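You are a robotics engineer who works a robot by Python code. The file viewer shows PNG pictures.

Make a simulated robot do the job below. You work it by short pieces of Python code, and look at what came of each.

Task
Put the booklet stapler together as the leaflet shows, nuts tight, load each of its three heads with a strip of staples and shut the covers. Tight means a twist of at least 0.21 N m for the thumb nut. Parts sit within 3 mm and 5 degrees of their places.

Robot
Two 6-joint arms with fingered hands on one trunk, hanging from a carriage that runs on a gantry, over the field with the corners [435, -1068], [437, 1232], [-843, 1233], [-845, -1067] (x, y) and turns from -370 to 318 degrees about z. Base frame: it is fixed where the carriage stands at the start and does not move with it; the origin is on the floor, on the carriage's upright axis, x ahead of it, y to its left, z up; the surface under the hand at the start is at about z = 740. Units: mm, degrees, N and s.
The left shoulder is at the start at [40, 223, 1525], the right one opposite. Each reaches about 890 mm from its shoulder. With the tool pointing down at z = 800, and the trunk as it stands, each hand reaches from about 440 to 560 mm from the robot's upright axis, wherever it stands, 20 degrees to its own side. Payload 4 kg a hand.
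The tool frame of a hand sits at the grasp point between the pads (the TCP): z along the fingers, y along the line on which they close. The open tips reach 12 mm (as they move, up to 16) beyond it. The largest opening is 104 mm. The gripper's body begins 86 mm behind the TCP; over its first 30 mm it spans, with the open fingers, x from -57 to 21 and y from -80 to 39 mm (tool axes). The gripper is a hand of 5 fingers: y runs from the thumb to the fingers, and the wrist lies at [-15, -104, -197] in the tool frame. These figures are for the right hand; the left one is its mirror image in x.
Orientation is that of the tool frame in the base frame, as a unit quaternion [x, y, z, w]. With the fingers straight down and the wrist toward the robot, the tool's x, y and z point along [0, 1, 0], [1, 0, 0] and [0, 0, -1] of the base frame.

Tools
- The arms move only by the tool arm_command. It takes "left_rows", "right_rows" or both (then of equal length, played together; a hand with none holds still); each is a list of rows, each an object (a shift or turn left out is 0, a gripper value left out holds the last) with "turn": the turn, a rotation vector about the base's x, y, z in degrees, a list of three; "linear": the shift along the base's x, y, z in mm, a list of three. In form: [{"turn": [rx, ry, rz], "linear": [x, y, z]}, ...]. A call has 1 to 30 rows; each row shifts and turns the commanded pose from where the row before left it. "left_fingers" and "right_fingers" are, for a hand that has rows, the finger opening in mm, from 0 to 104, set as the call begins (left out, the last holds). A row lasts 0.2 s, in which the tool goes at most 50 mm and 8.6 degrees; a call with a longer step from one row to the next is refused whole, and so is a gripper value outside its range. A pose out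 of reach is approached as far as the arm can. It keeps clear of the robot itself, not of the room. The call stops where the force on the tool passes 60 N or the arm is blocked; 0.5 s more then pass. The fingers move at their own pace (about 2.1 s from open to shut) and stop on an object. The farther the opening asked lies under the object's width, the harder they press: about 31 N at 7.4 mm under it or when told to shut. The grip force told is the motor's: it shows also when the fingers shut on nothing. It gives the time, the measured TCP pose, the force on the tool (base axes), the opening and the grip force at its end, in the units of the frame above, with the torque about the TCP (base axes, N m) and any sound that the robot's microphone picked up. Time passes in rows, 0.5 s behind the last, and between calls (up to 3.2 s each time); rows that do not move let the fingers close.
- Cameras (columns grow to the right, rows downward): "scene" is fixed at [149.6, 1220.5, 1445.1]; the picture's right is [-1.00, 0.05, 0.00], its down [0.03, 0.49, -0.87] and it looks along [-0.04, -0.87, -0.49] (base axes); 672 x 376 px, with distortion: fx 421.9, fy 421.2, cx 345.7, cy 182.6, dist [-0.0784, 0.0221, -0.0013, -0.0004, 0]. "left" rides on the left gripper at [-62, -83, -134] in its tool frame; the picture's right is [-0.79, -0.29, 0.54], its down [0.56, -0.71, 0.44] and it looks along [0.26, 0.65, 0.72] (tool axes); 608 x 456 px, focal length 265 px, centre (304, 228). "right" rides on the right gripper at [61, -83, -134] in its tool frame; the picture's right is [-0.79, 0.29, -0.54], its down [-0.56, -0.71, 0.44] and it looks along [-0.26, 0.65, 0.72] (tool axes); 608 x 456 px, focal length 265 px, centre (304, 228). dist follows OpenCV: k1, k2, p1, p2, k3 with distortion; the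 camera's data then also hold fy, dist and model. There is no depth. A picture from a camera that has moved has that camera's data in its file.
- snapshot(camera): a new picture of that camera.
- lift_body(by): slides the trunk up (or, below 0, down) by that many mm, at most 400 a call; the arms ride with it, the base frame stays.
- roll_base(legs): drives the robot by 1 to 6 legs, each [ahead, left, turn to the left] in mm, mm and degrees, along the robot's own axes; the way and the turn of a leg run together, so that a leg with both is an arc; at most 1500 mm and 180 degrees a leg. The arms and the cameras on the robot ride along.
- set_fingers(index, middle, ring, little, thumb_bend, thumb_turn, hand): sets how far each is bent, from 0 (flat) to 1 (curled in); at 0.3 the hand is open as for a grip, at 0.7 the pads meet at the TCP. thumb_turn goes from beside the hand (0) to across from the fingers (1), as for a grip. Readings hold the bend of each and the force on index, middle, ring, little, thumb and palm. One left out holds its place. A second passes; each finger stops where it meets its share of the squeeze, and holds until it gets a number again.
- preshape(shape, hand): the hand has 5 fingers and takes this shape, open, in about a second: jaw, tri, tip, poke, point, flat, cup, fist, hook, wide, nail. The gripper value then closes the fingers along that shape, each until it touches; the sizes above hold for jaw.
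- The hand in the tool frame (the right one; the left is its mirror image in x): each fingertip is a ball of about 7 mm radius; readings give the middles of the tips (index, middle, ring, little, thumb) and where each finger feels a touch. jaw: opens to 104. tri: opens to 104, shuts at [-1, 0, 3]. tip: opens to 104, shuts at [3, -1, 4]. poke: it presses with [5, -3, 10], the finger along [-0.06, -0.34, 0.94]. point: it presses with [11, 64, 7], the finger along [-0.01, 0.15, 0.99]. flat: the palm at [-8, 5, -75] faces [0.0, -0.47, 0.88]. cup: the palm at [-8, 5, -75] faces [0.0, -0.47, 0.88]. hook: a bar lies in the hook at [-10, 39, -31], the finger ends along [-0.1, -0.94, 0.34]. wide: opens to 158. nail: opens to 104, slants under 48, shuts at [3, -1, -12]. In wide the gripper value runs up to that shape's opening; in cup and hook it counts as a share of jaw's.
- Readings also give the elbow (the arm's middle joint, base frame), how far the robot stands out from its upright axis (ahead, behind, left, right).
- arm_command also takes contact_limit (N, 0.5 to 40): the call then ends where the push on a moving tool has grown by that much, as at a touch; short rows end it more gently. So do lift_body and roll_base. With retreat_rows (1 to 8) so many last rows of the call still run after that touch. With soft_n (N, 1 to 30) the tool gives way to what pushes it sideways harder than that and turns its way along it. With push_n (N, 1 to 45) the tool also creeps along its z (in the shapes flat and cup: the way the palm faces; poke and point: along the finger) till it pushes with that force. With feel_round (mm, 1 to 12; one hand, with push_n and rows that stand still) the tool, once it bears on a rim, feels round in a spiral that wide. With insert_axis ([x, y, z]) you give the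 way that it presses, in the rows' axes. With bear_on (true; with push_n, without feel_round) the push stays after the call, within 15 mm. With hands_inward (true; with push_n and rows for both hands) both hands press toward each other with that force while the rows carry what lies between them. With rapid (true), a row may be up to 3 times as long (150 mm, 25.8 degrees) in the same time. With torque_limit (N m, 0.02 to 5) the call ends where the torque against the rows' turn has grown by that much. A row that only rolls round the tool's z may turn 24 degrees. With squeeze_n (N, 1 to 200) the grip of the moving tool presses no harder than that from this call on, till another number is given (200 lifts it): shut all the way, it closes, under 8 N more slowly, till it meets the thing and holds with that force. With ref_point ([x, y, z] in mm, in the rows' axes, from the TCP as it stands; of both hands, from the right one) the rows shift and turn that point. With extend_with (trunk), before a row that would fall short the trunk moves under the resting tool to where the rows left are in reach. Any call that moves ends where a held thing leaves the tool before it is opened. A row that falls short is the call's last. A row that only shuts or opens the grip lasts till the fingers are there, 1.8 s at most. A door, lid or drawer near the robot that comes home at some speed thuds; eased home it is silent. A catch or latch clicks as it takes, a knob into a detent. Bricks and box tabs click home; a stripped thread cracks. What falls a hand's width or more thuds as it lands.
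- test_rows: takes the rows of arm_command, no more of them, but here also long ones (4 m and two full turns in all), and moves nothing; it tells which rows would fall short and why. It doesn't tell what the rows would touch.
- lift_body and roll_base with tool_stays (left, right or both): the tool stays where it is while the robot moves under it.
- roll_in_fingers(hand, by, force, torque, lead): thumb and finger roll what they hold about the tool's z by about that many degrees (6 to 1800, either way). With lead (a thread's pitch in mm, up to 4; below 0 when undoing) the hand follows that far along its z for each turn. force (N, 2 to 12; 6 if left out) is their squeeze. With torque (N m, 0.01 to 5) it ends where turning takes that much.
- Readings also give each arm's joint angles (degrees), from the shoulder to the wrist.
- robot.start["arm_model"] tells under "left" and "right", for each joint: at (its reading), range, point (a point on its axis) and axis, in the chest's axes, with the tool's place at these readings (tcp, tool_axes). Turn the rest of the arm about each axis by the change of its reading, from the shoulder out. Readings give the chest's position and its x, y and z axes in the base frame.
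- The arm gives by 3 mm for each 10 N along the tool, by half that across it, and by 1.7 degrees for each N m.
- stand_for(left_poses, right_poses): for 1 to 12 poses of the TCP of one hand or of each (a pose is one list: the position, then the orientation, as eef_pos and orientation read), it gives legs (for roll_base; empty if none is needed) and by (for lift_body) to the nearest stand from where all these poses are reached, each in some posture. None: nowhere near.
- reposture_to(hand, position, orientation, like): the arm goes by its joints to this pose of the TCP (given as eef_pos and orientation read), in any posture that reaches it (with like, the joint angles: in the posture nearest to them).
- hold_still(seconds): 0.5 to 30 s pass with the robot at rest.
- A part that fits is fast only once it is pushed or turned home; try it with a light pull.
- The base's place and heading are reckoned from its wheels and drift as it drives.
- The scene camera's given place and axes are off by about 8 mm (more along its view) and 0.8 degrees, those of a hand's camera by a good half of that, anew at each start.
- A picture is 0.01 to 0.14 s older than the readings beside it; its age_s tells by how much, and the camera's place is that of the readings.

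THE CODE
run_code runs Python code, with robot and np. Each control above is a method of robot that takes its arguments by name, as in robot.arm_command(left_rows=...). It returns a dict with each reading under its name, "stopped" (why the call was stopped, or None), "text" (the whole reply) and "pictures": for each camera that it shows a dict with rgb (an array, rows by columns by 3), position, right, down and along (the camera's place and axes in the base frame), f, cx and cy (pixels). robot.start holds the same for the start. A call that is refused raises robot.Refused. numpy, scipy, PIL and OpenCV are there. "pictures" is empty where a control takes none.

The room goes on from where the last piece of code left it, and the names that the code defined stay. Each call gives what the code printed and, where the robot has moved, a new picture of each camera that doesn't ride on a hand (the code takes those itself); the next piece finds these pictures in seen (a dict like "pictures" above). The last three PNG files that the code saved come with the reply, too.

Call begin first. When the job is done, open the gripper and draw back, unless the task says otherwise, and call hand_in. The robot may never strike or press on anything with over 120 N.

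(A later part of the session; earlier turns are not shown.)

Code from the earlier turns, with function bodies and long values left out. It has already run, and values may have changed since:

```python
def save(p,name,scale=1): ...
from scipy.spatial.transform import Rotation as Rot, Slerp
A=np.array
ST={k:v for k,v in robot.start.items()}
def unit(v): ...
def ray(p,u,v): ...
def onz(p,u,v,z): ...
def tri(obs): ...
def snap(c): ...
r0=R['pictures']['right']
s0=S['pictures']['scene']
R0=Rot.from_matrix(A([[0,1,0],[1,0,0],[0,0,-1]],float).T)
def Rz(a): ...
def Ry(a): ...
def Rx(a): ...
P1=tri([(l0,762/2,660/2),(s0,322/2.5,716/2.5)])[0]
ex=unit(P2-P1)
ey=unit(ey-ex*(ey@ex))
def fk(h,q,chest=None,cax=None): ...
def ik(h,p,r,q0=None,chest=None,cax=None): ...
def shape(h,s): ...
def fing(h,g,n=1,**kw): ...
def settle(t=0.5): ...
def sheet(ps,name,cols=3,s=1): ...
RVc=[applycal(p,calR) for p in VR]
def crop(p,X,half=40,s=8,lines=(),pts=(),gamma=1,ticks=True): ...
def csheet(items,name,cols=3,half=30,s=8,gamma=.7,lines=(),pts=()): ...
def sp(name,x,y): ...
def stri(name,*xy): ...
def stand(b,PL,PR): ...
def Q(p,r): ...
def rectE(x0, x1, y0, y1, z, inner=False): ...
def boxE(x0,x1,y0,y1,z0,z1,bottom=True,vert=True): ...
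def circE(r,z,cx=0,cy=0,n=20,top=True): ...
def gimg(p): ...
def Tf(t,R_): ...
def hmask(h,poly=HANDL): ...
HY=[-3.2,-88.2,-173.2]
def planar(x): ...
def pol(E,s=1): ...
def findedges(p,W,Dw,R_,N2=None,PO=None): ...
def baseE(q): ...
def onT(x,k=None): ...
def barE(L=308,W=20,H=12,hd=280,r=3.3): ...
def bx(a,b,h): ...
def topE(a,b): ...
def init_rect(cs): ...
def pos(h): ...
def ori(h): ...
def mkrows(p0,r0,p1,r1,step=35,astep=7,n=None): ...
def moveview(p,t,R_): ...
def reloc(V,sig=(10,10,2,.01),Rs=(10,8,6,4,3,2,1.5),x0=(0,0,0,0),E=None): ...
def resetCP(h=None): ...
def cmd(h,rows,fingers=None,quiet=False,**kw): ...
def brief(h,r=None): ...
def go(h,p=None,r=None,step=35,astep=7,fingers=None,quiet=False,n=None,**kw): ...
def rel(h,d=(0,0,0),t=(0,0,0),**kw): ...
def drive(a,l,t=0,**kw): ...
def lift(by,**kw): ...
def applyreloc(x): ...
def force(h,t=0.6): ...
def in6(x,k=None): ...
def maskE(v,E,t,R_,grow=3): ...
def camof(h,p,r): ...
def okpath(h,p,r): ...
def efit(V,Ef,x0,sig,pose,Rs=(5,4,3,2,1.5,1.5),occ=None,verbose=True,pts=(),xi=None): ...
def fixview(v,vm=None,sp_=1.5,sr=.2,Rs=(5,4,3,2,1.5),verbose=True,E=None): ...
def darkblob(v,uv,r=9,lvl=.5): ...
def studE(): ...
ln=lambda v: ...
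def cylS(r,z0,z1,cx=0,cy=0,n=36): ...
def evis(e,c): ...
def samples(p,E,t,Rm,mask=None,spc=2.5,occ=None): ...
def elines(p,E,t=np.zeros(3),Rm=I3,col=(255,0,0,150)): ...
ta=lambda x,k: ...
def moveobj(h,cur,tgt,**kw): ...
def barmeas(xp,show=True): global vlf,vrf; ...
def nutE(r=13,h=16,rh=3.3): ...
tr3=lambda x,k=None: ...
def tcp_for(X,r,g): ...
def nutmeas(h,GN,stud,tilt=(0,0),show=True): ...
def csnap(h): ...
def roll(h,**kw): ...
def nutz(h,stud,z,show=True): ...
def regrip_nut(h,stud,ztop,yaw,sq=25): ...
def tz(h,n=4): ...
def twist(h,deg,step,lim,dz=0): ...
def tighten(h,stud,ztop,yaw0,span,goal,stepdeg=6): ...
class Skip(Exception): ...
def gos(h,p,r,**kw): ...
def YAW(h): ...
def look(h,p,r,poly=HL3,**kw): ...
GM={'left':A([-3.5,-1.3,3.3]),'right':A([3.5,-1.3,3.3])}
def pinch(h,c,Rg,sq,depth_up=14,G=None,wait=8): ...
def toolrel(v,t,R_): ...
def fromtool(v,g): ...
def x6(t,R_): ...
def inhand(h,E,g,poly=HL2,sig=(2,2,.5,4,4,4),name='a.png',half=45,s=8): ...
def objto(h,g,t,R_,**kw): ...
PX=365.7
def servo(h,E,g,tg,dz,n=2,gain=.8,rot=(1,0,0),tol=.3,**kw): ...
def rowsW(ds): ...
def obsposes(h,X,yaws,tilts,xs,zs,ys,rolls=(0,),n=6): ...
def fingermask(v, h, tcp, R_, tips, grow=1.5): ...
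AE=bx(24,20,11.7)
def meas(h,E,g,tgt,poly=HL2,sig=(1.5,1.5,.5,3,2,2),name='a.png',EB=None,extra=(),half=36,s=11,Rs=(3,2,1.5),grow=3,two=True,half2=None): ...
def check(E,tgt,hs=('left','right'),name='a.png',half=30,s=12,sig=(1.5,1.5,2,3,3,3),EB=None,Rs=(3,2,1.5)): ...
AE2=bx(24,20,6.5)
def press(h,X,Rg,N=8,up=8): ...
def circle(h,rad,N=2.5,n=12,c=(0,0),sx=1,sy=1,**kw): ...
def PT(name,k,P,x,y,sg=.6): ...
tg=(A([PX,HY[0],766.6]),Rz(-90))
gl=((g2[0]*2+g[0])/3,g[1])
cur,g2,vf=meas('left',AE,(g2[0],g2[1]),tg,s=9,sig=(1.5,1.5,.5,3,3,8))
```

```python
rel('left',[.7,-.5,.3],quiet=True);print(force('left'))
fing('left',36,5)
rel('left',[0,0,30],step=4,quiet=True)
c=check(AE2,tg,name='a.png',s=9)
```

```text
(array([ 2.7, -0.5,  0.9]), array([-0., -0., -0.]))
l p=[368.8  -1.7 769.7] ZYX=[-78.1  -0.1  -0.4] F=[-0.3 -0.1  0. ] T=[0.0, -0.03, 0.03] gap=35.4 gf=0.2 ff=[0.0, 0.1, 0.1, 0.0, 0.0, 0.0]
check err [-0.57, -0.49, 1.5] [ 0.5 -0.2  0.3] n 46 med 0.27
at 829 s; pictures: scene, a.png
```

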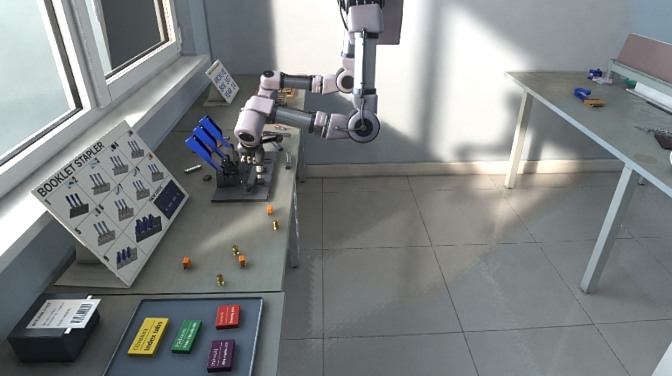

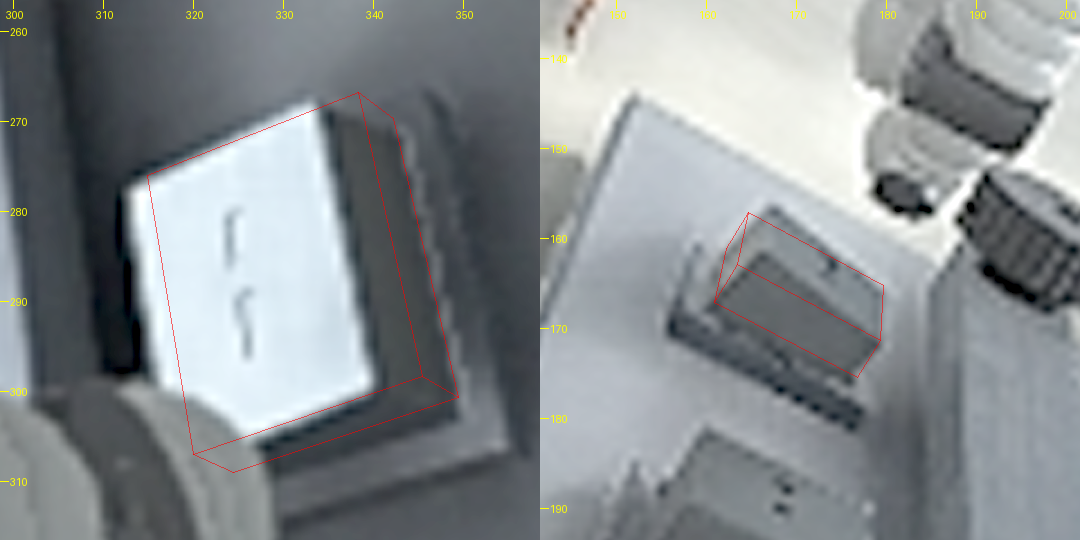

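```python
x=efit(check.V,topE(24,20),[PX+2.5,HY[0],769,-90,0,-10],[3,3,3,3,4,8],in6,Rs=(4,3,2,1.5));t,R_=in6(x)
print(R_.apply([[0,10,-12],[0,-10,-12],[0,-10,0],[0,10,0]])+t)
shape('left','poke');print(ST['left_fingertips'])
PK=A([-5,-3,10.])
Rg=Rz(-79)*R0
X=t+R_.apply([0,-5,0]);print(X)
gos('left',tcp_for(X+[0,0,8],Rg,PK),Rg,step=8,quiet=True)
r=rel('left',[0,0,-12],step=1,contact_limit=2.5)
for i in range(3): r=rel('left',[0.2,0,-1],step=.5)
settle();vr=csnap('right');v=csnap('left');sheet([crop(v,t,32,10,gamma=.55),crop(vr,t-[0,0,5],16,20,gamma=.6)],'a.png',2)
```

```text
fit [367.93, -3.08, 769.07, -90.42, -0.63, -9.05] sd [0.32, 0.3, 0.44, 1.54, 1.54, 2.16] n 36 / 37 med 0.06
[[375.9  -3.3 755.6]
 [356.2  -3.1 758.8]
 [358.1  -3.  770.6]
 [377.8  -3.2 767.5]]
[[-5.1, -0.8, 3.5], [9.3, -3.4, -41.6], [25.9, -6.9, -51.1], [42.0, -9.9, -56.3], [-14.3, 0.3, -36.5]]
[363.   -3.  769.9]
l p=[367.7  -4.5 781.3] ZYX=[-79.2   0.3   0.3] F=[ 0.2 -0.8 -0.1] T=[-0.01, -0.02, -0.01] gap=0.0 gf=0.1 ff=[0.7, 0.1, 0.0, 0.0, 0.0, 0.0] STOP:stopped in row 11 (left hand): the force on the tool changed by as much as was asked; the commanded pose now lies on the row's line, as far along as t
l p=[368.   -4.  781.2] ZYX=[-79.2   0.3   0.3] F=[-0.4 -1.2  2. ] T=[0.01, 0.01, 0.02] gap=0.0 gf=0.0 ff=[2.2, 0.1, 0.0, 0.0, 0.0, 0.0]
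l p=[369.6  -4.2 780.3] ZYX=[-79.2   0.3   0.3] F=[-0.1 -0.2  3. ] T=[0.0, 0.0, -0.01] gap=0.0 gf=0.0 ff=[2.5, 0.0, 0.1, 0.0, 0.0, 0.0]
l p=[369.3  -3.3 778.5] ZYX=[-79.2   0.3   0.3] F=[-0.1 -1.1  0.3] T=[0.04, 0.0, -0.02] gap=0.0 gf=0.1 ff=[0.1, 0.0, 0.0, 0.0, 0.0, 0.1]
at 837 s; pictures: scene, a.png
```

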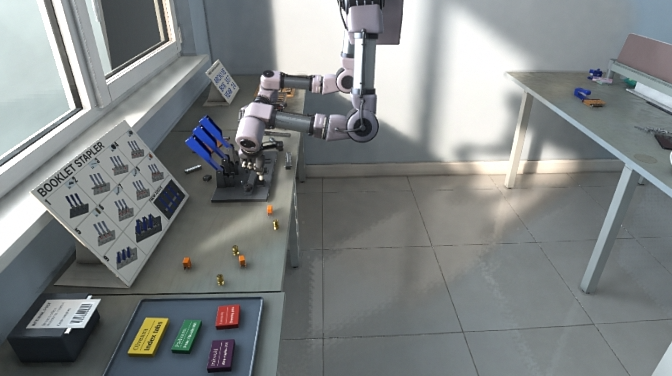

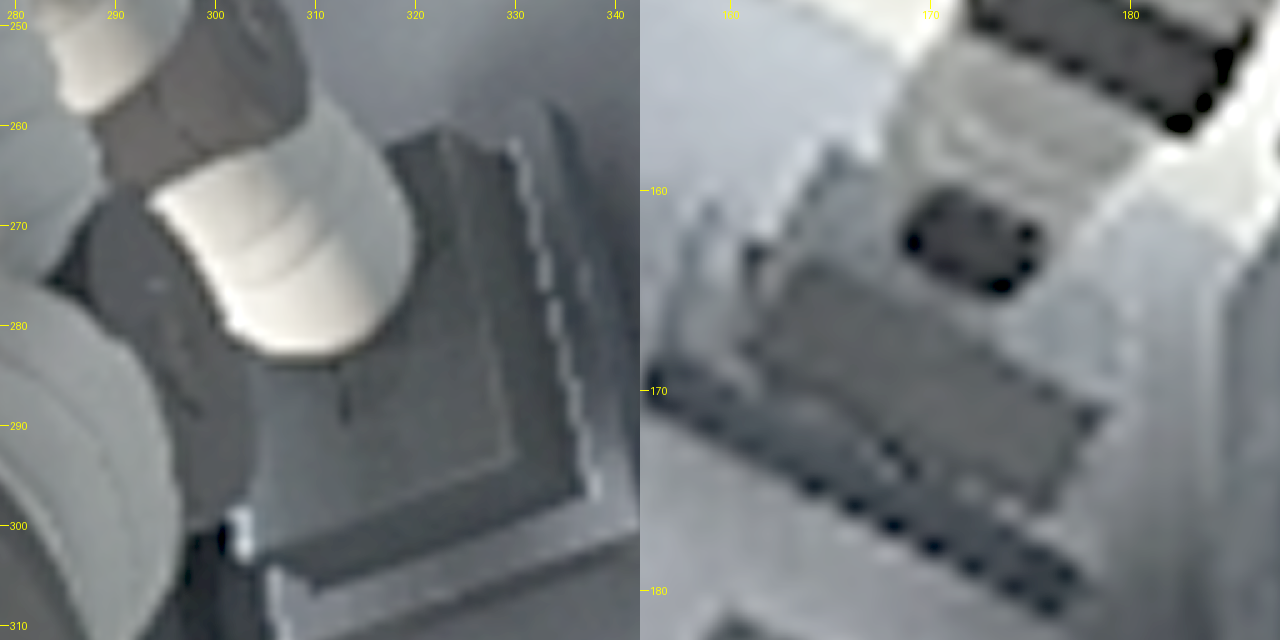

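```python
rel('left',[1.0,0,0],quiet=True)
r=rel('left',[0,0,-6],step=.7,contact_limit=2.5)
r=rel('left',[0,0,-1.5],step=.5)
rel('left',[0,0,35],step=5,quiet=True)
rel('left',[-5,15,0],step=10,quiet=True)
c=check(AE2,tg,name='a.png',s=9)
```

```text
l p=[369.4  -4.9 778. ] ZYX=[-79.2   0.2   0.1] F=[ 0.9 -0.3  0.5] T=[0.05, 0.0, 0.02] gap=0.0 gf=0.1 ff=[0.7, 0.1, 0.0, 0.0, 0.0, 0.1] STOP:stopped in row 4 (left hand): the force on the tool changed by as much as was asked; the commanded pose now lies on the row's line, as far along as th
l p=[369.3  -5.2 777.5] ZYX=[-79.2   0.2   0.1] F=[-0.8 -1.6  5.6] T=[-0.04, 0.02, 0.04] gap=0.0 gf=0.1 ff=[5.4, 0.1, 0.0, 0.1, 0.1, 0.1]
check err [-0.05, 0.3, 1.05] [0.2 2.8 0.1] n 68 med 0.35
at 843 s; pictures: scene, a.png
```

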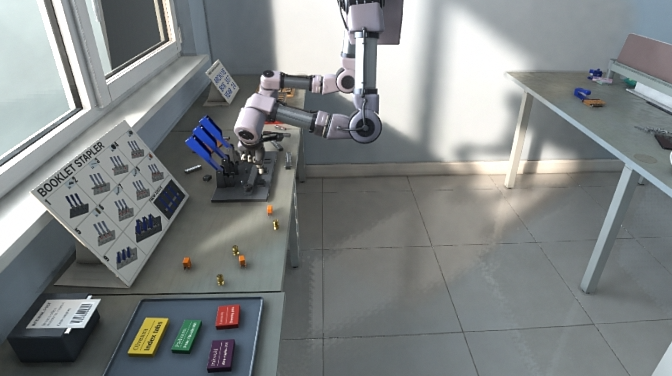

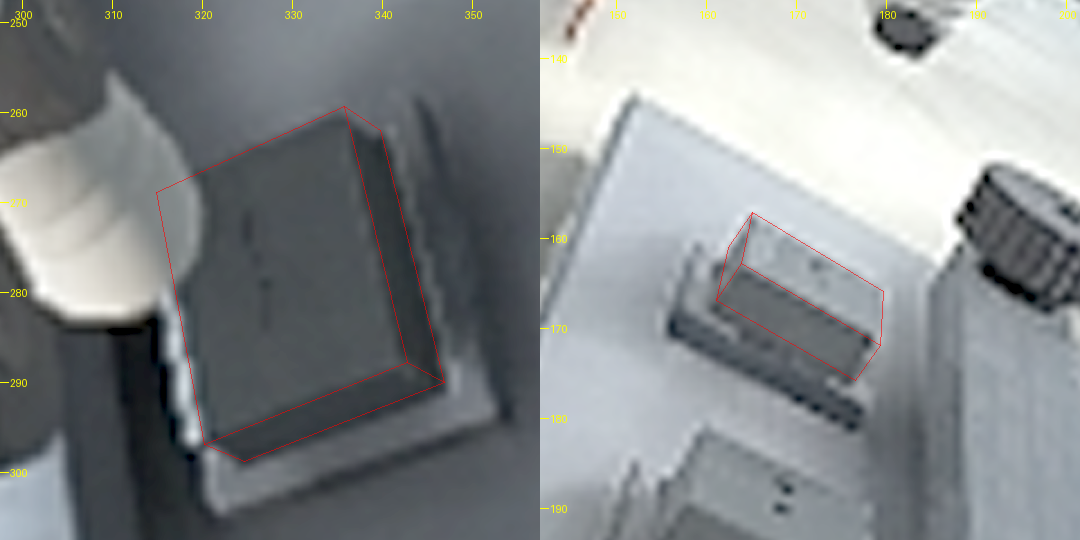

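```python
shape('left','tip');fing('left',30,3,quiet=True)
gos('left',[350,120,900],Rz(-50)*R0,quiet=True)
csheet([(RVc[7],(540,-173,880)),(RVc[9],(540,-173,880)),(RVc[10],(540,-173,880)),(RVc[12],(540,-173,880))],'b.png',2,110,4,gamma=.8)
save(RVc[8],'r.png',2);save(RVc[0],'r2.png',2)
```

```text
at 848 s; pictures: scene, b.png, r.png, r2.png
```

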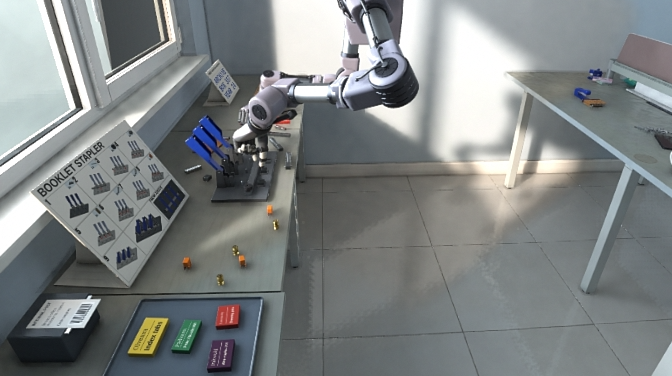

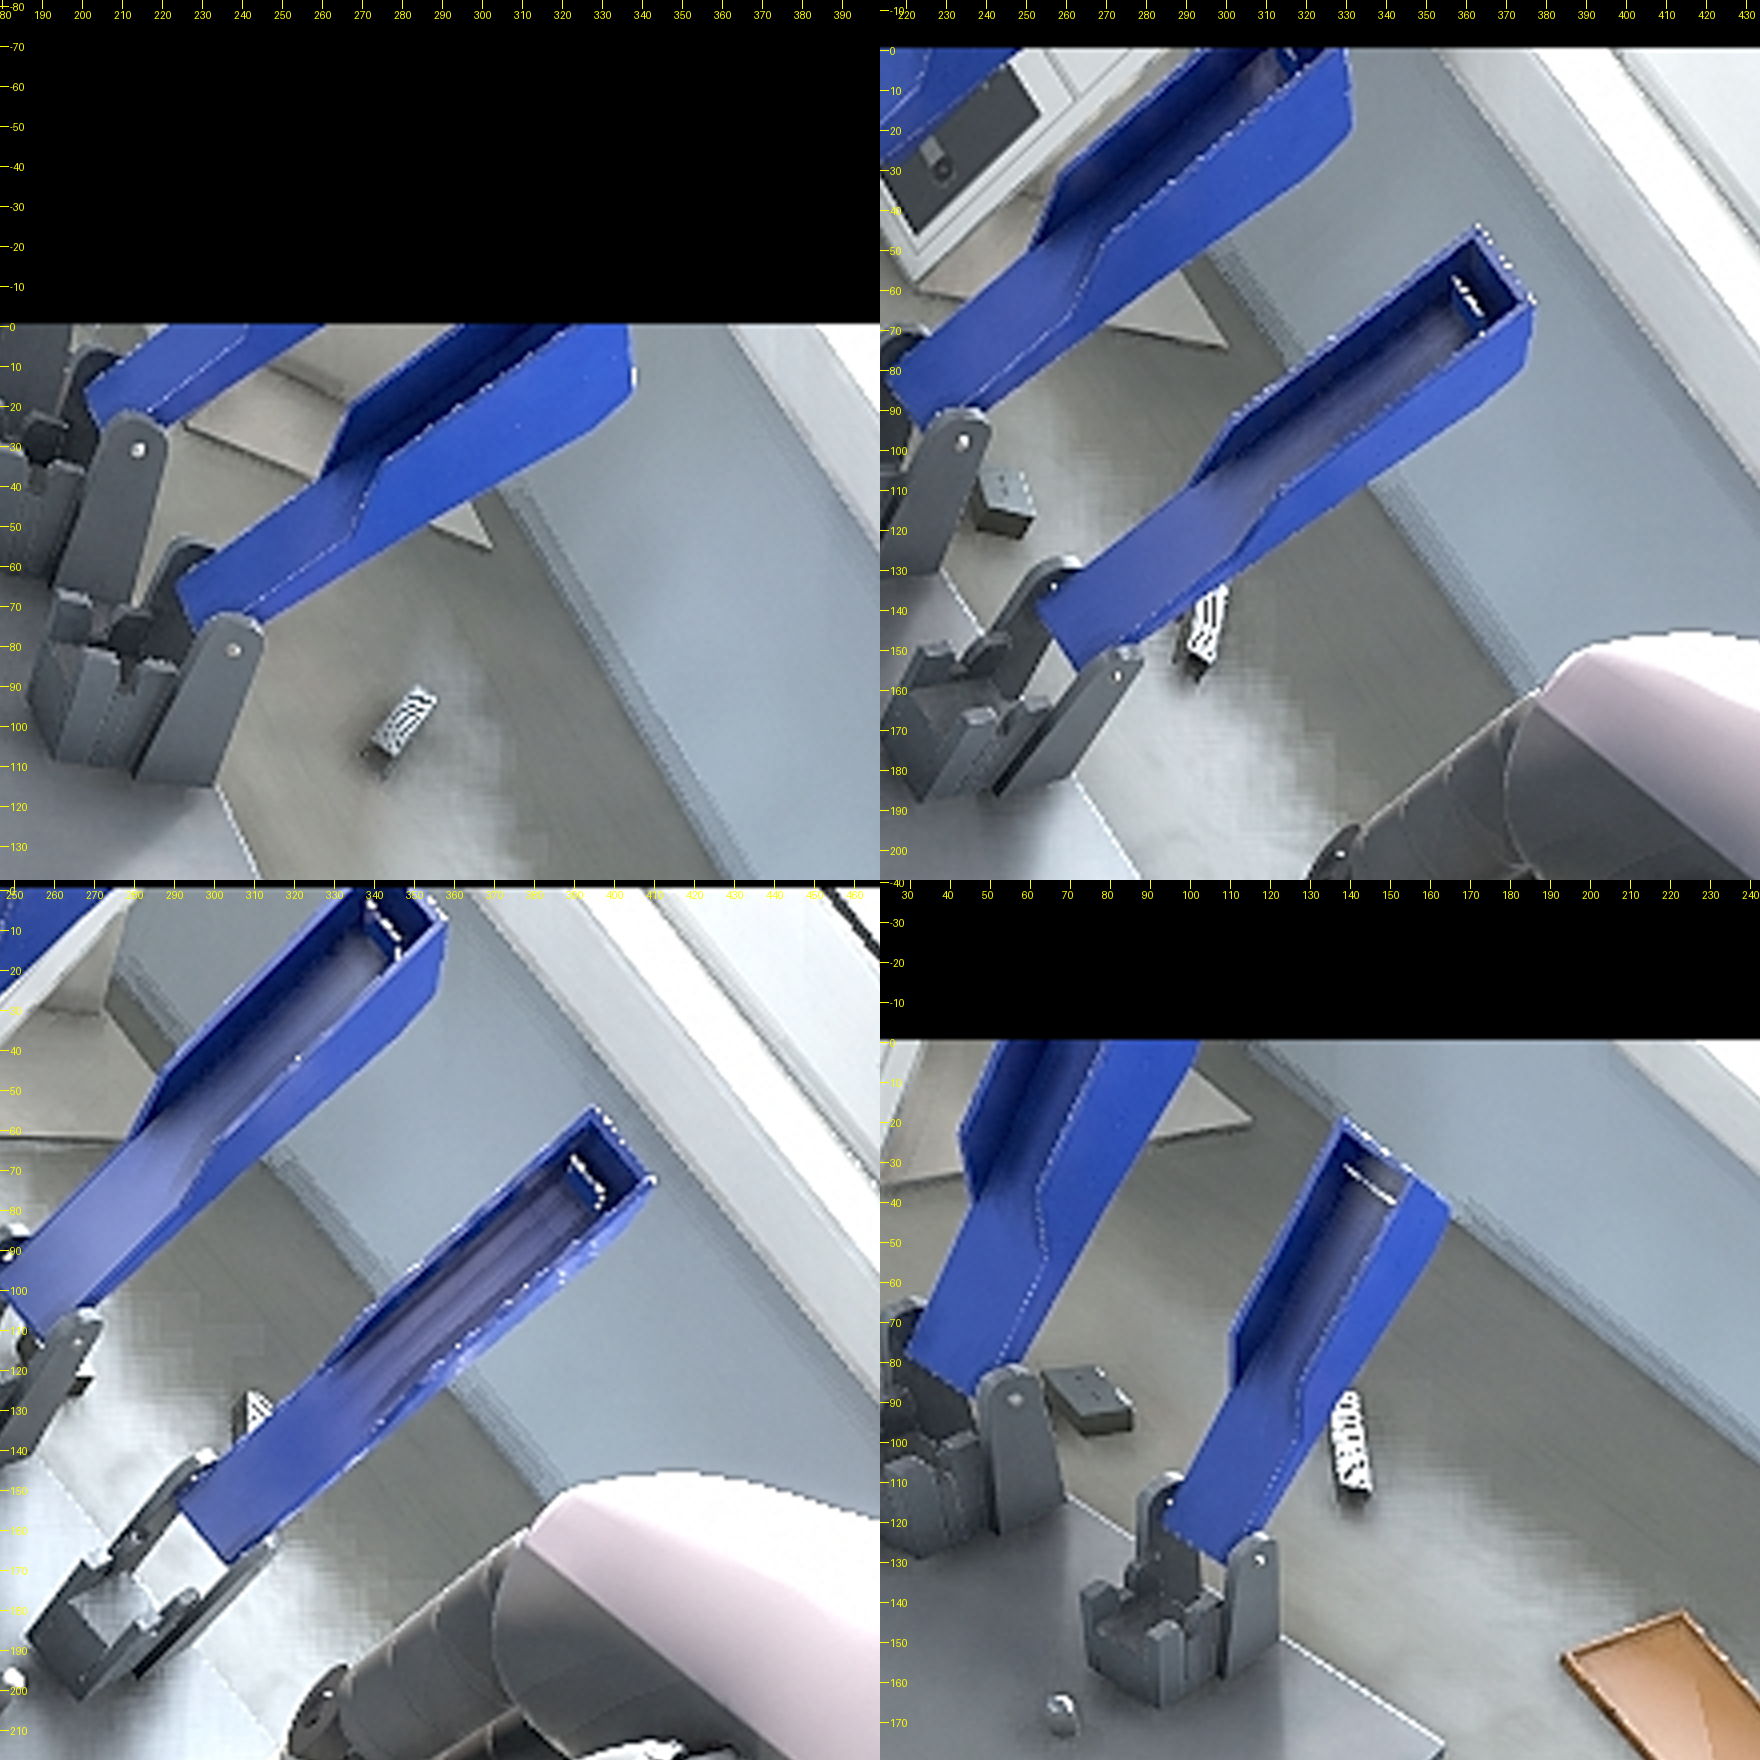

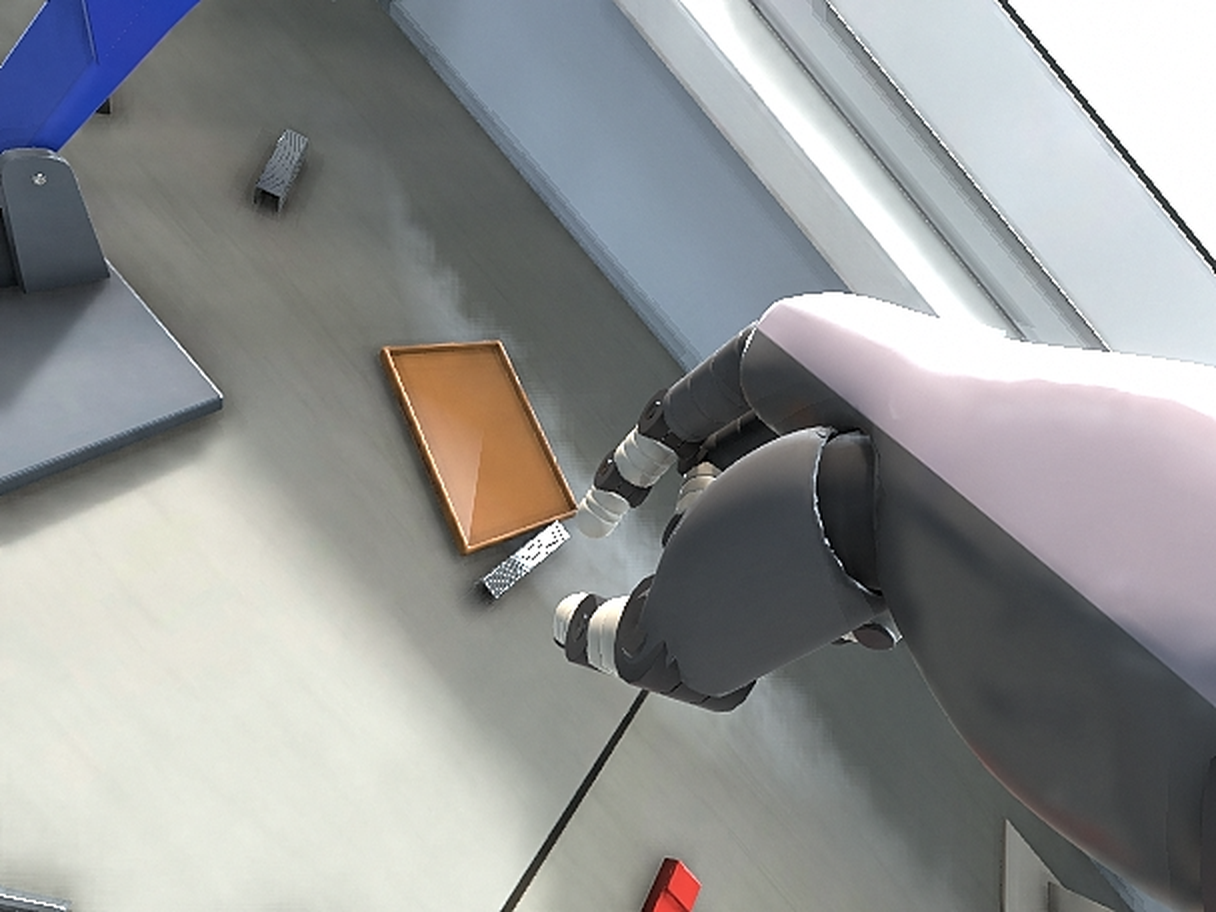

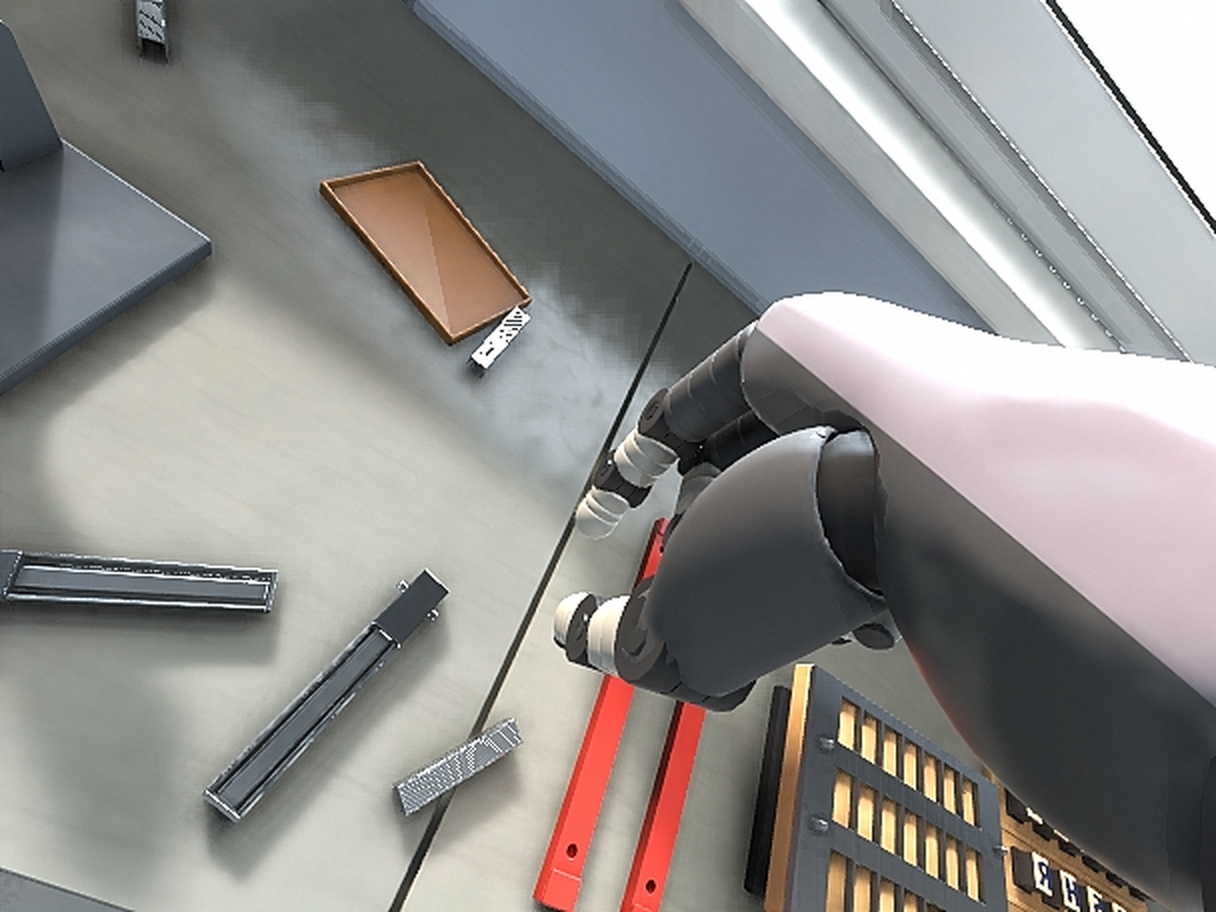

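```python
print('tip corners');stri('b.png',(1479,226),(592,1106),(1341,1118));stri('b.png',(1535,300),(655,1182),(1413,1169))
def onY(p,u,v,y):
    o,d=ray(p,u,v);return o+d*(y-o[1])/d[1]
for xy in[(636,385),(598,425),(378,463),(350,535),(262,625),(195,632)]: print(xy,onY(*sp('b.png',*xy),-186))
for xy in[(1450,1210),(1413,1169),(1296,1388),(1298,1432),(1262,1525)]: print(xy,onY(*sp('b.png',*xy),-186))
print('table back',onz(RVc[0],690/2,263/2,741),onz(RVc[8],600/2,275/2,741))
def lineY(obs):
    M=[];b=[]
    for p,u,v in obs:
        o,d=ray(p,u,v);n=unit([d[2],-d[0]]);M.append(n);b.append(n@o[[0,2]])
    return np.linalg.lstsq(A(M),A(b),rcond=None)[0]
print('sill lower',lineY([(RVc[8],720/2,128/2),(RVc[0],850/2,172/2),(r0,600/2,215/2),sp('b.png',1600,243),sp('b.png',700,1125)]))
print('sill upper',lineY([(RVc[8],800/2,143/2),(RVc[0],900/2,160/2),sp('b.png',1680,228),sp('b.png',760,1120)]))
print('stand corner',onz(*sp('b.png',492,550),743),onz(*sp('b.png',1228,348),743),onz(*sp('b.png',188,427),743))
print('strip',onz(RVc[8],295/2,133/2,752),onz(RVc[8],268/2,192/2,752),'tray',[onz(RVc[8],u/2,v/2,750) for u,v in[(380,347),(499,340),(580,513),(467,553)]],'strip2',onz(RVc[8],563/2,530/2,752),onz(RVc[8],490/2,588/2,752))
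```

```text
tip corners
[ 559.7 -160.4  935.9] [0.8 0.5 0.5]
[ 559.8 -184.7  936.7] [0.6 0.6 1.3]
(636, 385) [ 580.7 -186.   920. ]
(598, 425) [ 576.4 -186.   906.7]
(378, 463) [ 513.1 -186.   874.6]
(350, 535) [ 515.4 -186.   853. ]
(262, 625) [ 501.2 -186.   818.1]
(195, 632) [ 481.2 -186.   810.8]
(1450, 1210) [ 579.4 -186.   920.1]
(1413, 1169) [ 555.5 -186.   940.2]
(1296, 1388) [ 510.7 -186.   876.7]
(1298, 1432) [ 513.5 -186.   857.1]
(1262, 1525) [ 498.9 -186.   822.2]
table back [ 816.  -517.2  741. ] [ 824.4 -273.8  741. ]
sill lower [652.3 939. ]
sill upper [792.1 930.6]
stand corner [780.1  29.4 743. ] [783.   30.3 743. ] [593.5  43.4 743. ]
strip [ 648.7 -112.7  752. ] [ 603.9 -153.9  752. ] tray [array([ 595.2, -265.5,  750. ]), array([ 670.7, -291.7,  750. ]), array([ 628.4, -414.6,  750. ]), array([ 554. , -388.8,  750. ])] strip2 [ 608.9 -414.8  752. ] [ 550.1 -410.5  752. ]
at 848 s; pictures: none, as the robot has not moved
```

```python
from scipy.spatial import cKDTree
print('sill lower',lineY([(RVc[8],720/2,128/2),(RVc[0],850/2,172/2),(r0,600/2,215/2),(s0,30/2.5,602/2.5),(s0,440/2.5,228/2.5)]))
print('sill upper',lineY([(RVc[8],800/2,143/2),(RVc[0],900/2,160/2),(s0,10/2.5,555/2.5),(s0,450/2.5,195/2.5)]))
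def polypts(poly,y0,y1,d=4):
    P=[];poly=A(poly,float)
    for a,b in zip(poly,np.roll(poly,-1,0)):
        for s in np.linspace(0,1,int(np.linalg.norm(b-a)/d)+2):
            for y in np.linspace(y0,y1,int((y1-y0)/d)+2): q=a+(b-a)*s;P.append((q[0],y,q[1]))
    return P
COVER=[(481,811),(513,853),(511,876),(555,940),(581,920),(576,906),(501,815)]
FORK=[(452,755),(452,797),(478,797),(482,820),(492,824),(503,820),(512,755)]
OBS={'covers':sum([polypts(COVER,y-13,y+13) for y in HY],[]),'forks':sum([polypts(FORK,y-18.5,y+18.5) for y in HY],[]),
 'leaf':[P1+a*ex+b*ey for a in np.arange(-5,425,8) for b in np.arange(0,300,8)]+[(x,y,z) for x in range(600,790,8) for y in(30,) for z in (745,)]+[(x,60,z) for x in range(700,790,8) for z in range(745,900,8)],
 'wall':[(815,y,z) for y in range(-900,500,10) for z in range(740,1500,10)]+[(x,y,z) for x in(785,800) for y in range(-900,500,8) for z in range(870,950,8)],
 'nuts':[(398.5+13.6*np.cos(a),y+13.6*np.sin(a),783) for y in(51.8,-228.2) for a in np.linspace(0,6.28,24)],
 'plate':[(x,y,755) for x in range(339,513,5) for y in range(-262,86,5)]+[(x,y,767) for x in range(388,410,4) for y in range(-243,68,4)]}
KD={k:cKDTree(A(v,float)) for k,v in OBS.items()}
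def handsph(h,gap=36,tri=False):
    S=[];g=gap/2+7
    def cap(a,b,r0,r1,n=5):
        for s in np.linspace(0,1,n): S.append([*(A(a)*(1-s)+A(b)*s),r0*(1-s)+r1*s])
    for x in([7.5,-10] if tri else [7.5]):
        cap((x,g,4),(x+1,g+16,-14),7.5,9);cap((x+1,g+16,-14),(x+2,g/2+27,-38),9,10.5);cap((x+2,g/2+27,-38),(x+3,32,-76),10.5,12)
    cap((0,-g,3),(0,-g-13,-19),7.5,10);cap((0,-g-13,-19),(0,-g/2-35,-48),10,15);cap((0,-g/2-35,-48),(2,-45,-100),15,22)
    for x,z in([] if tri else [(-10,-46)])+[(-27,-54),(-45,-61)]:
        cap((x,-4,z),(x,18,z+8),8,9.5,3);cap((x,18,z+8),(x,33,z-6),9.5,10.5,3);cap((x,33,z-6),(x-1,26,-80),10.5,12,3)
    for x in(2,-18,-38): cap((x,22,-85),(x*.7-5,-50,-135),19,26,6)
    cap((-15,-55,-140),(-15,-104,-197),36,42,4);cap((61,-83,-134),(30,-95,-165),22,18,3)
    S=A(S)
    if h=='left':S[:,0]*=-1
    return S
def clear(h,p,r,q=None,chest=None,cax=None,gap=36,tri=False,skip=()):
    S=handsph(h,gap,tri);C=A(p)+r.apply(S[:,:3]);Rr=S[:,3];nh=len(S)
    if q is not None:
        pts=fk(h,q,chest,cax)[2]
        for a,b,rr in((pts[6],pts[5],48),(pts[5],pts[5],58),(pts[5],pts[3],45),(pts[3],pts[3],72),(pts[3],pts[1],55)):
            for s in np.linspace(0,1,6): C=np.vstack([C,a+(b-a)*s]);Rr=np.r_[Rr,rr]
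    o={}
    for k,t in KD.items():
        if k in skip: continue
        d=t.query(C)[0]-Rr;o[k]=(round(float(d.min())),int(d.argmin()))
    far=np.linalg.norm(C-A(p),axis=1)>gap/2+20
    o['table']=(round(float((C[far,2]-Rr[far]).min()-741)),0)
    return o
def pinchR(h,psi,roll=0,tilt=0,skew=11):
    # pinch line heading psi; roll about the pinch line
    sk=skew if h=='left' else -skew
    return Rz(psi)*Rx(roll)*Ry(tilt)*Rz(sk)*R0
c3=A([560.3,-69.7,750.8])
for roll in(25,30,35,40,45):
    Rg=pinchR('left',71,roll);p=tcp_for(c3,Rg,GM['left']);print(roll,p,p+Rg.apply([15,-104,-197]),clear('left',p,Rg))
```

```text
sill lower [828.6 882.5]
sill upper [859.1 915.9]
25 [558.7 -68.5 755.3] [ 607.6 -196.3  931.7] {'covers': (-18, 77), 'forks': (31, 49), 'leaf': (60, 4), 'wall': (111, 79), 'nuts': (160, 50), 'plate': (37, 15), 'table': (14, 0)}
30 [559.  -68.6 755.5] [ 622.2 -201.4  923.5] {'covers': (-3, 77), 'forks': (34, 15), 'leaf': (59, 4), 'wall': (107, 79), 'nuts': (166, 50), 'plate': (37, 15), 'table': (14, 0)}
35 [559.4 -68.8 755.6] [ 636.1 -206.1  914.1] {'covers': (11, 76), 'forks': (34, 15), 'leaf': (59, 4), 'wall': (104, 79), 'nuts': (172, 50), 'plate': (37, 15), 'table': (13, 0)}
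40 [559.8 -68.9 755.7] [ 649.1 -210.6  903.3] {'covers': (23, 74), 'forks': (34, 15), 'leaf': (59, 4), 'wall': (94, 78), 'nuts': (176, 0), 'plate': (37, 15), 'table': (13, 0)}
45 [560.2 -69.  755.7] [ 661.2 -214.8  891.4] {'covers': (33, 71), 'forks': (34, 15), 'leaf': (59, 4), 'wall': (82, 78), 'nuts': (176, 0), 'plate': (37, 15), 'table': (12, 0)}
at 848 s; pictures: none, as the robot has not moved
```

```python
OBS['wall']=[(840,y,z) for y in range(-1200,500,10) for z in range(740,1600,10)]+[(818,y,z) for y in range(-1200,500,8) for z in range(870,950,8)];KD['wall']=cKDTree(A(OBS['wall'],float))
Rg3=pinchR('left',71,42);p3=tcp_for(c3,Rg3,GM['left'])
poses=[(p3,Rg3),(p3+[15,-5,40],Rg3),(p3+[70,-30,110],Rg3)]
out=[]
for hd in(-30,0,30):
  for bx_ in(0,100,200,300):
    for by in(-700,-600,-500,-400,-300):
      for zc in(1250,1350,1450):
        ch=(bx_,by,zc);C=Rz(hd).as_matrix();q0=[20,20,0,60,-70,-40,100];ms=[];cl=[];q2=[]
        for p,r in poses:
            q,e,m=ik('left',p,r,q0,ch,C)
            if e>1: break
            q0=q;ms.append(min(m,q[1]+11,abs(q[5])-10));cl.append(min(v_[0] for k,v_ in clear('left',p,r,q,ch,C).items() if k!='table'))
        else: out.append((round(min(ms)),min(cl),hd,ch,q))
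out.sort(key=lambda a:-a[0])
for o in out[:12]: print(o)
print('x=0..100');[print(o) for o in out if o[3][0]<=100 and o[0]>8];
```

```text
(17, 4, 0, (100, -600, 1250), array([ 52.7,   8.6,   0. ,  22. , -49.4, -97.9,  62.7]))
(16, 8, -30, (0, -600, 1250), array([ 44.3,  39.4,   0. ,  18.1, -26.3, -95.3,  64.6]))
(16, 7, 0, (200, -600, 1350), array([ 28.1,   9.6,   0. ,  47. , -45.6, -99.4,  63.1]))
(16, 13, 0, (300, -700, 1350), array([ 10.7,  23.4,   0. ,  66.2, -32.1, -99.1,  59. ]))
(15, 11, -30, (200, -700, 1350), array([-23.5,  54.5,   0. ,  71.3,  20.9, -99.7,  88.8]))
(13, 10, 0, (200, -700, 1250), array([  31. ,   21.7,    0. ,   55.7,  -39.2, -102.4,   49.1]))
(12, 14, -30, (300, -600, 1450), array([ -25.6,   33.8,    0. ,   77.6,    2.9, -102.9,   96.7]))
(10, 7, -30, (100, -600, 1350), array([  10.3,   39. ,    0. ,   50.9,   -7.1, -104.7,   74.8]))
(10, 8, 0, (300, -500, 1450), array([ 10.8,  -0.6,   0. ,  55.3, -50.7, -98.9,  74.9]))
(9, 2, -30, (100, -700, 1250), array([  -1. ,   57.5,    0. ,   60. ,   11.9, -106.2,   71.3]))
(9, -4, 0, (200, -500, 1350), array([  25.9,   -0.4,    0. ,   52.1,  -52.6, -106.4,   65.3]))
(8, 1, 0, (300, -600, 1350), array([   8.2,   12.5,    0. ,   75.1,  -42.3, -106.9,   58.5]))
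x=0..100
(17, 4, 0, (100, -600, 1250), array([ 52.7,   8.6,   0. ,  22. , -49.4, -97.9,  62.7]))
(16, 8, -30, (0, -600, 1250), array([ 44.3,  39.4,   0. ,  18.1, -26.3, -95.3,  64.6]))
(10, 7, -30, (100, -600, 1350), array([  10.3,   39. ,    0. ,   50.9,   -7.1, -104.7,   74.8]))
(9, 2, -30, (100, -700, 1250), array([  -1. ,   57.5,    0. ,   60. ,   11.9, -106.2,   71.3]))
at 848 s; pictures: none, as the robot has not moved
```

```python
ch=(200,-650,1350);C=np.eye(3);q0=[20,20,0,60,-70,-40,100]
for p,r in poses:
    q,e,m=ik('left',p,r,q0,ch,C);print(q,e,m,clear('left',p,r,q,ch,C),len(handsph('left')));print(fk('left',q,ch,C)[2][3:])
```

```text
[ 28.6  15.6   0.   20.  -42.7 -76.7  77.8] 2.237473912947859e-12 18.015075868721986 {'covers': (14, 95), 'forks': (34, 15), 'leaf': (59, 4), 'wall': (106, 88), 'nuts': (176, 0), 'plate': (37, 15), 'table': (12, 0)} 82
[[ 425.3 -334.2 1073.7]
 [ 477.6 -306.3  988.9]
 [ 654.1 -212.8  898.8]
 [ 632.5 -171.   870.4]]
[ 24.6  16.1   0.   35.7 -40.3 -85.7  69.9] 7.134209685711843e-13 29.307426700529746 {'covers': (16, 70), 'forks': (53, 15), 'leaf': (74, 4), 'wall': (91, 88), 'nuts': (189, 0), 'plate': (62, 15), 'table': (52, 0)} 82
[[ 405.2 -331.6 1062. ]
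 [ 474.5 -304.3  990.3]
 [ 669.1 -217.8  938.8]
 [ 647.5 -176.   910.4]]
[ 30.7  14.2   0.   41.  -42.8 -94.4  62.9] 2.990699386710408e-13 20.620127925464175 {'covers': (45, 50), 'forks': (121, 15), 'leaf': (94, 4), 'wall': (51, 79), 'nuts': (240, 15), 'plate': (148, 15), 'table': (122, 0)} 82
[[ 436.3 -342.6 1078.6]
 [ 519.2 -319.4 1021.3]
 [ 724.1 -242.8 1008.8]
 [ 702.5 -201.   980.4]]
at 848 s; pictures: none, as the robot has not moved
```

```python
print(tri([(RVc[3],368,508-456),(s0,207,75)]),onz(s0,205,105,741),onz(s0,235,103,741))
gos('right',[420,-340,870],Rz(60)*Ry(-20)*R0,quiet=True)
gos('right',[400,-520,940],Rz(30)*R0,quiet=True)
gos('right',[390,-670,980],Rz(0)*R0)
print(ST['right_joint angles'])
lift(170)
B=A([250,-680,1350.]);cur=A(ST['chest position'])
pa=p3+[90,-30,110]
prel=pa-B+cur;print(prel,cur)
for a in np.linspace(0,1,5)[1:]:
    Rm=Slerp([0,1],Rot.concatenate([Rz(-50)*R0,Rg3]))(a)
    print(ik('left',prel,Rm)[0:3],okpath('left',prel,Rm)[1][:100].replace('\n',' '))
```

```text
(array([ 719.5, -837.6,  911.3]), array([0.2, 0.2])) [ 768.4 -892.   741. ] [ 617.1 -912.8  741. ]
Traceback (most recent call last):
  File "code93", line 5, in <module>
    gos('right',[390,-670,980],Rz(0)*R0)
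    ~~~^^^^^^^^^^^^^^^^^^^^^^^^^^^^^^^^^
  File "code54", line 5, in gos
    if not ok: raise Skip(f'{p} '+t[:330])
               ^^^^^^^^^^^^^^^^^^^^^^^^^^^
Skip: [390, -670, 980] right hand would fall short: row 8, 9, 10, 11, 12 (row 8: the arm can't take that pose from this posture; short by 9.0 mm and 2.0 degrees; the last pose is in reach with the trunk moved by 50.0 mm; with extend_with the robot looks for a place from which the rows are in reach)
right fingertips at the last pose, as now bent (base
at 850 s; pictures: scene
```

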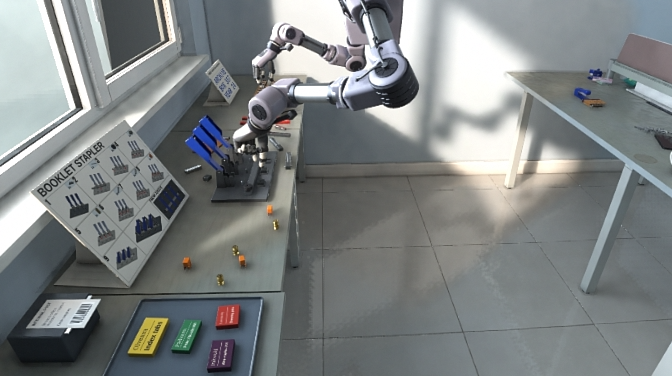

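```python
print(ST['right_joint angles'],ST['right_elbow'])
for p,r in[((370,-640,950),Rz(-10)*R0),((330,-760,960),Rz(-20)*R0),((300,-800,980),Rz(-40)*Ry(-20)*R0),((400,-600,1020),Rz(0)*Ry(-30)*R0),((350,-720,1030),Rz(-20)*Ry(-35)*R0)]:
    q,e,m=ik('right',A(p,float),r);print(p,q,round(e),okpath('right',A(p,float),r)[1][:150].replace('\n',' '))
```

```text
[-9.1, 28.7, 0.0, 132.5, 37.9, -81.5, -7.9] [20.8, -613.4, 1020.5]
(370, -640, 950) [-38.5  71.9   0.  132.3  15.1 -54.2  68.4] 3 right hand would fall short: row 12 (row 12: the arm can't take that pose from this posture; short by 10.0 mm and 3.0 degrees; the last pose is in rea
(330, -760, 960) [-37.   74.    0.  124.1  15.9 -66.4  73.4] 62 right hand would fall short: row 5, 6, 7, 8, 9, 10, 11, 12 (row 5: the arm can't take that pose from this posture; short by 18.0 mm and 3.0 degrees; t
(300, -800, 980) [-57.6  73.2   0.  122.4 -27.8 -77.8 120.2] 56 right hand would fall short: row 4, 5, 6, 7, 8, 9, 10, 11, 12 (row 4: the arm can't take that pose from this posture; short by 18.0 mm and 4.0 degrees
(400, -600, 1020) [-45.3  66.5   0.  131.  -35.2 -39.4  93.6] 13 right hand would fall short: row 9, 10, 11, 12 (row 9: the arm can't take that pose from this posture; short by 7.0 mm and 3.0 degrees; the last pose 
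(350, -720, 1030) [-60.2  76.2   0.  125.1 -51.  -72.6 124.9] 47 right hand would fall short: row 4, 5, 6, 7, 8, 9, 10, 11, 12 (row 4: the arm can't take that pose from this posture; short by 5.0 mm and 1.0 degrees;
at 850 s; pictures: scene
```

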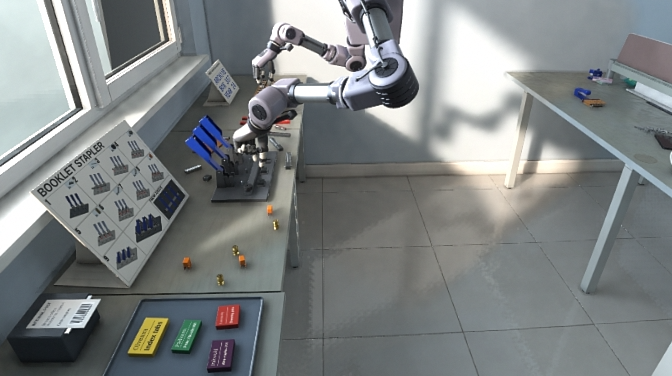

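```python
for B in[A([250,-680,1350.]),A([270,-680,1370.]),A([240,-650,1360.])]:
    q0=[20,20,0,60,-70,-40,100];print(B)
    for p,r in [(p3,Rg3),(p3+[15,-5,40],Rg3),(p3+[90,-30,110],Rg3)]:
        q,e,m=ik('left',p,r,q0,B,np.eye(3));print('  ',q,round(e),round(m),clear('left',p,r,q,B,np.eye(3)))
lift(170)
B=A([250,-670,1355.]);cur=A(ST['chest position'])
prel=p3+[90,-30,110]-B+cur;print(prel,cur)
for R1 in (Rz(0)*R0,Rz(40)*R0,Rg3): print(ik('left',prel,R1))
```

```text
[ 250. -680. 1350.]
   [ 16.4  19.6   0.   37.  -36.6 -79.7  73. ] 0 35 {'covers': (13, 95), 'forks': (34, 15), 'leaf': (59, 4), 'wall': (106, 88), 'nuts': (176, 0), 'plate': (37, 15), 'table': (12, 0)}
   [ 14.4  20.5   0.   48.4 -34.9 -87.3  67.2] 0 28 {'covers': (16, 70), 'forks': (53, 15), 'leaf': (74, 4), 'wall': (91, 88), 'nuts': (189, 0), 'plate': (62, 15), 'table': (52, 0)}
   [ 25.1  18.    0.   48.2 -39.2 -94.7  60.5] 0 20 {'covers': (65, 50), 'forks': (139, 15), 'leaf': (93, 4), 'wall': (31, 79), 'nuts': (237, 100), 'plate': (163, 15), 'table': (122, 0)}
[ 270. -680. 1370.]
   [ 14.8  19.4   0.   34.8 -36.9 -77.1  75.7] 0 33 {'covers': (15, 95), 'forks': (34, 15), 'leaf': (59, 4), 'wall': (106, 88), 'nuts': (176, 0), 'plate': (37, 15), 'table': (12, 0)}
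   [ 12.   20.4   0.   47.6 -34.6 -85.3  69.6] 0 30 {'covers': (16, 70), 'forks': (53, 15), 'leaf': (74, 4), 'wall': (91, 88), 'nuts': (189, 0), 'plate': (62, 15), 'table': (52, 0)}
   [ 21.5  18.2   0.   49.7 -38.2 -93.7  62.2] 0 21 {'covers': (65, 50), 'forks': (139, 15), 'leaf': (93, 4), 'wall': (31, 79), 'nuts': (246, 100), 'plate': (163, 15), 'table': (122, 0)}
[ 240. -650. 1360.]
   [ 17.8  16.5   0.   35.2 -39.2 -80.7  75.2] 0 33 {'covers': (11, 95), 'forks': (34, 15), 'leaf': (59, 4), 'wall': (106, 88), 'nuts': (176, 0), 'plate': (37, 15), 'table': (12, 0)}
   [ 15.6  17.1   0.   46.9 -37.7 -88.2  69. ] 0 27 {'covers': (16, 70), 'forks': (53, 15), 'leaf': (74, 4), 'wall': (91, 88), 'nuts': (189, 0), 'plate': (62, 15), 'table': (52, 0)}
   [ 26.3  14.6   0.   46.2 -41.7 -95.3  62.7] 0 20 {'covers': (65, 50), 'forks': (139, 15), 'leaf': (93, 4), 'wall': (31, 79), 'nuts': (240, 100), 'plate': (163, 15), 'table': (122, 0)}
chest [-1.1, -226.1, 1493.9] None L [ 349.5  120.  1069.5] R [ 399.5 -518.1 1111. ]
[ 398.9  344.9 1004.6] [  -1.1 -226.1 1493.9]
(array([-22.9,  59.5,   0. ,  94.1,  53.3, -32.4,   7.5]), np.float64(5.015720615361266e-13), np.float64(43.12544119364813))
(array([-17.8,  46.4,   0. ,  97.2,  12.8, -54.1,  59.7]), np.float64(3.087413719531919e-13), np.float64(46.84805637477612))
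(array([ 24.1,  17.5,   0. ,  49.1, -39.2, -95.4,  61.2]), np.float64(1.7424030932366161e-13), np.float64(19.60322723997406))
at 853 s; pictures: scene
```

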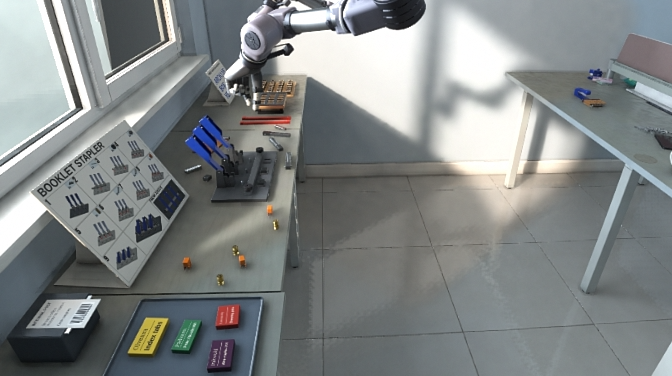

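```python
B=A([265,-680,1368.]);cur=A(ST['chest position'])
prel=p3+[80,-30,110]-B+cur
gos('left',[400,280,1020],Rz(-10)*R0,quiet=True)
gos('left',[400,340,1005],Rz(40)*R0,quiet=True)
gos('left',prel,Rg3);fing('left',38,2,quiet=True)
print(ST['left_joint angles'],ST['stands out'])
drive(0,B[1]-cur[1])
drive(150,0)
```

```text
l p=[372.8 354.3 991.5] ZYX=[79.  -7.4 41.5] F=[0.1 0.  0.1] T=[0.03, -0.01, -0.02] gap=29.4 gf=0.0 ff=[0.0, 0.0, 0.0, 0.0, 0.1, 0.1]
[18.9, 18.9, 0.0, 53.6, -37.1, -95.0, 61.7] [515.0, 94.0, 626.0, 460.0]
base [-2.3, -674.0, -0.2] [-3.6, -676.7, 1494.8] None L [368.8 -94.4 992.1] R [ 397.7 -966.5 1110.7]
base [142.1, -680.7, -0.3] [147.3, -676.3, 1494.4] None L [519.9 -94.3 991.4] R [ 547.3 -967.3 1110.9]
at 864 s; pictures: scene
```

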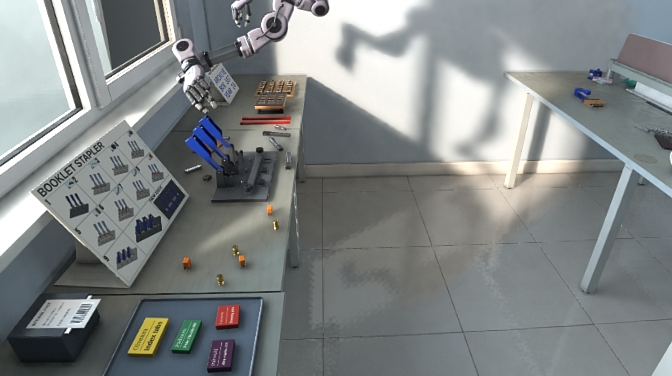

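```python
settle();vl=csnap('left');vr=csnap('right');sheet([vl,vr],'a.png',2,1.4)
sn=snap('scene');crop(sn,(150,80),90,5,gamma=1).save('b.png')
```

```text
at 865 s; pictures: scene, a.png, b.png
```

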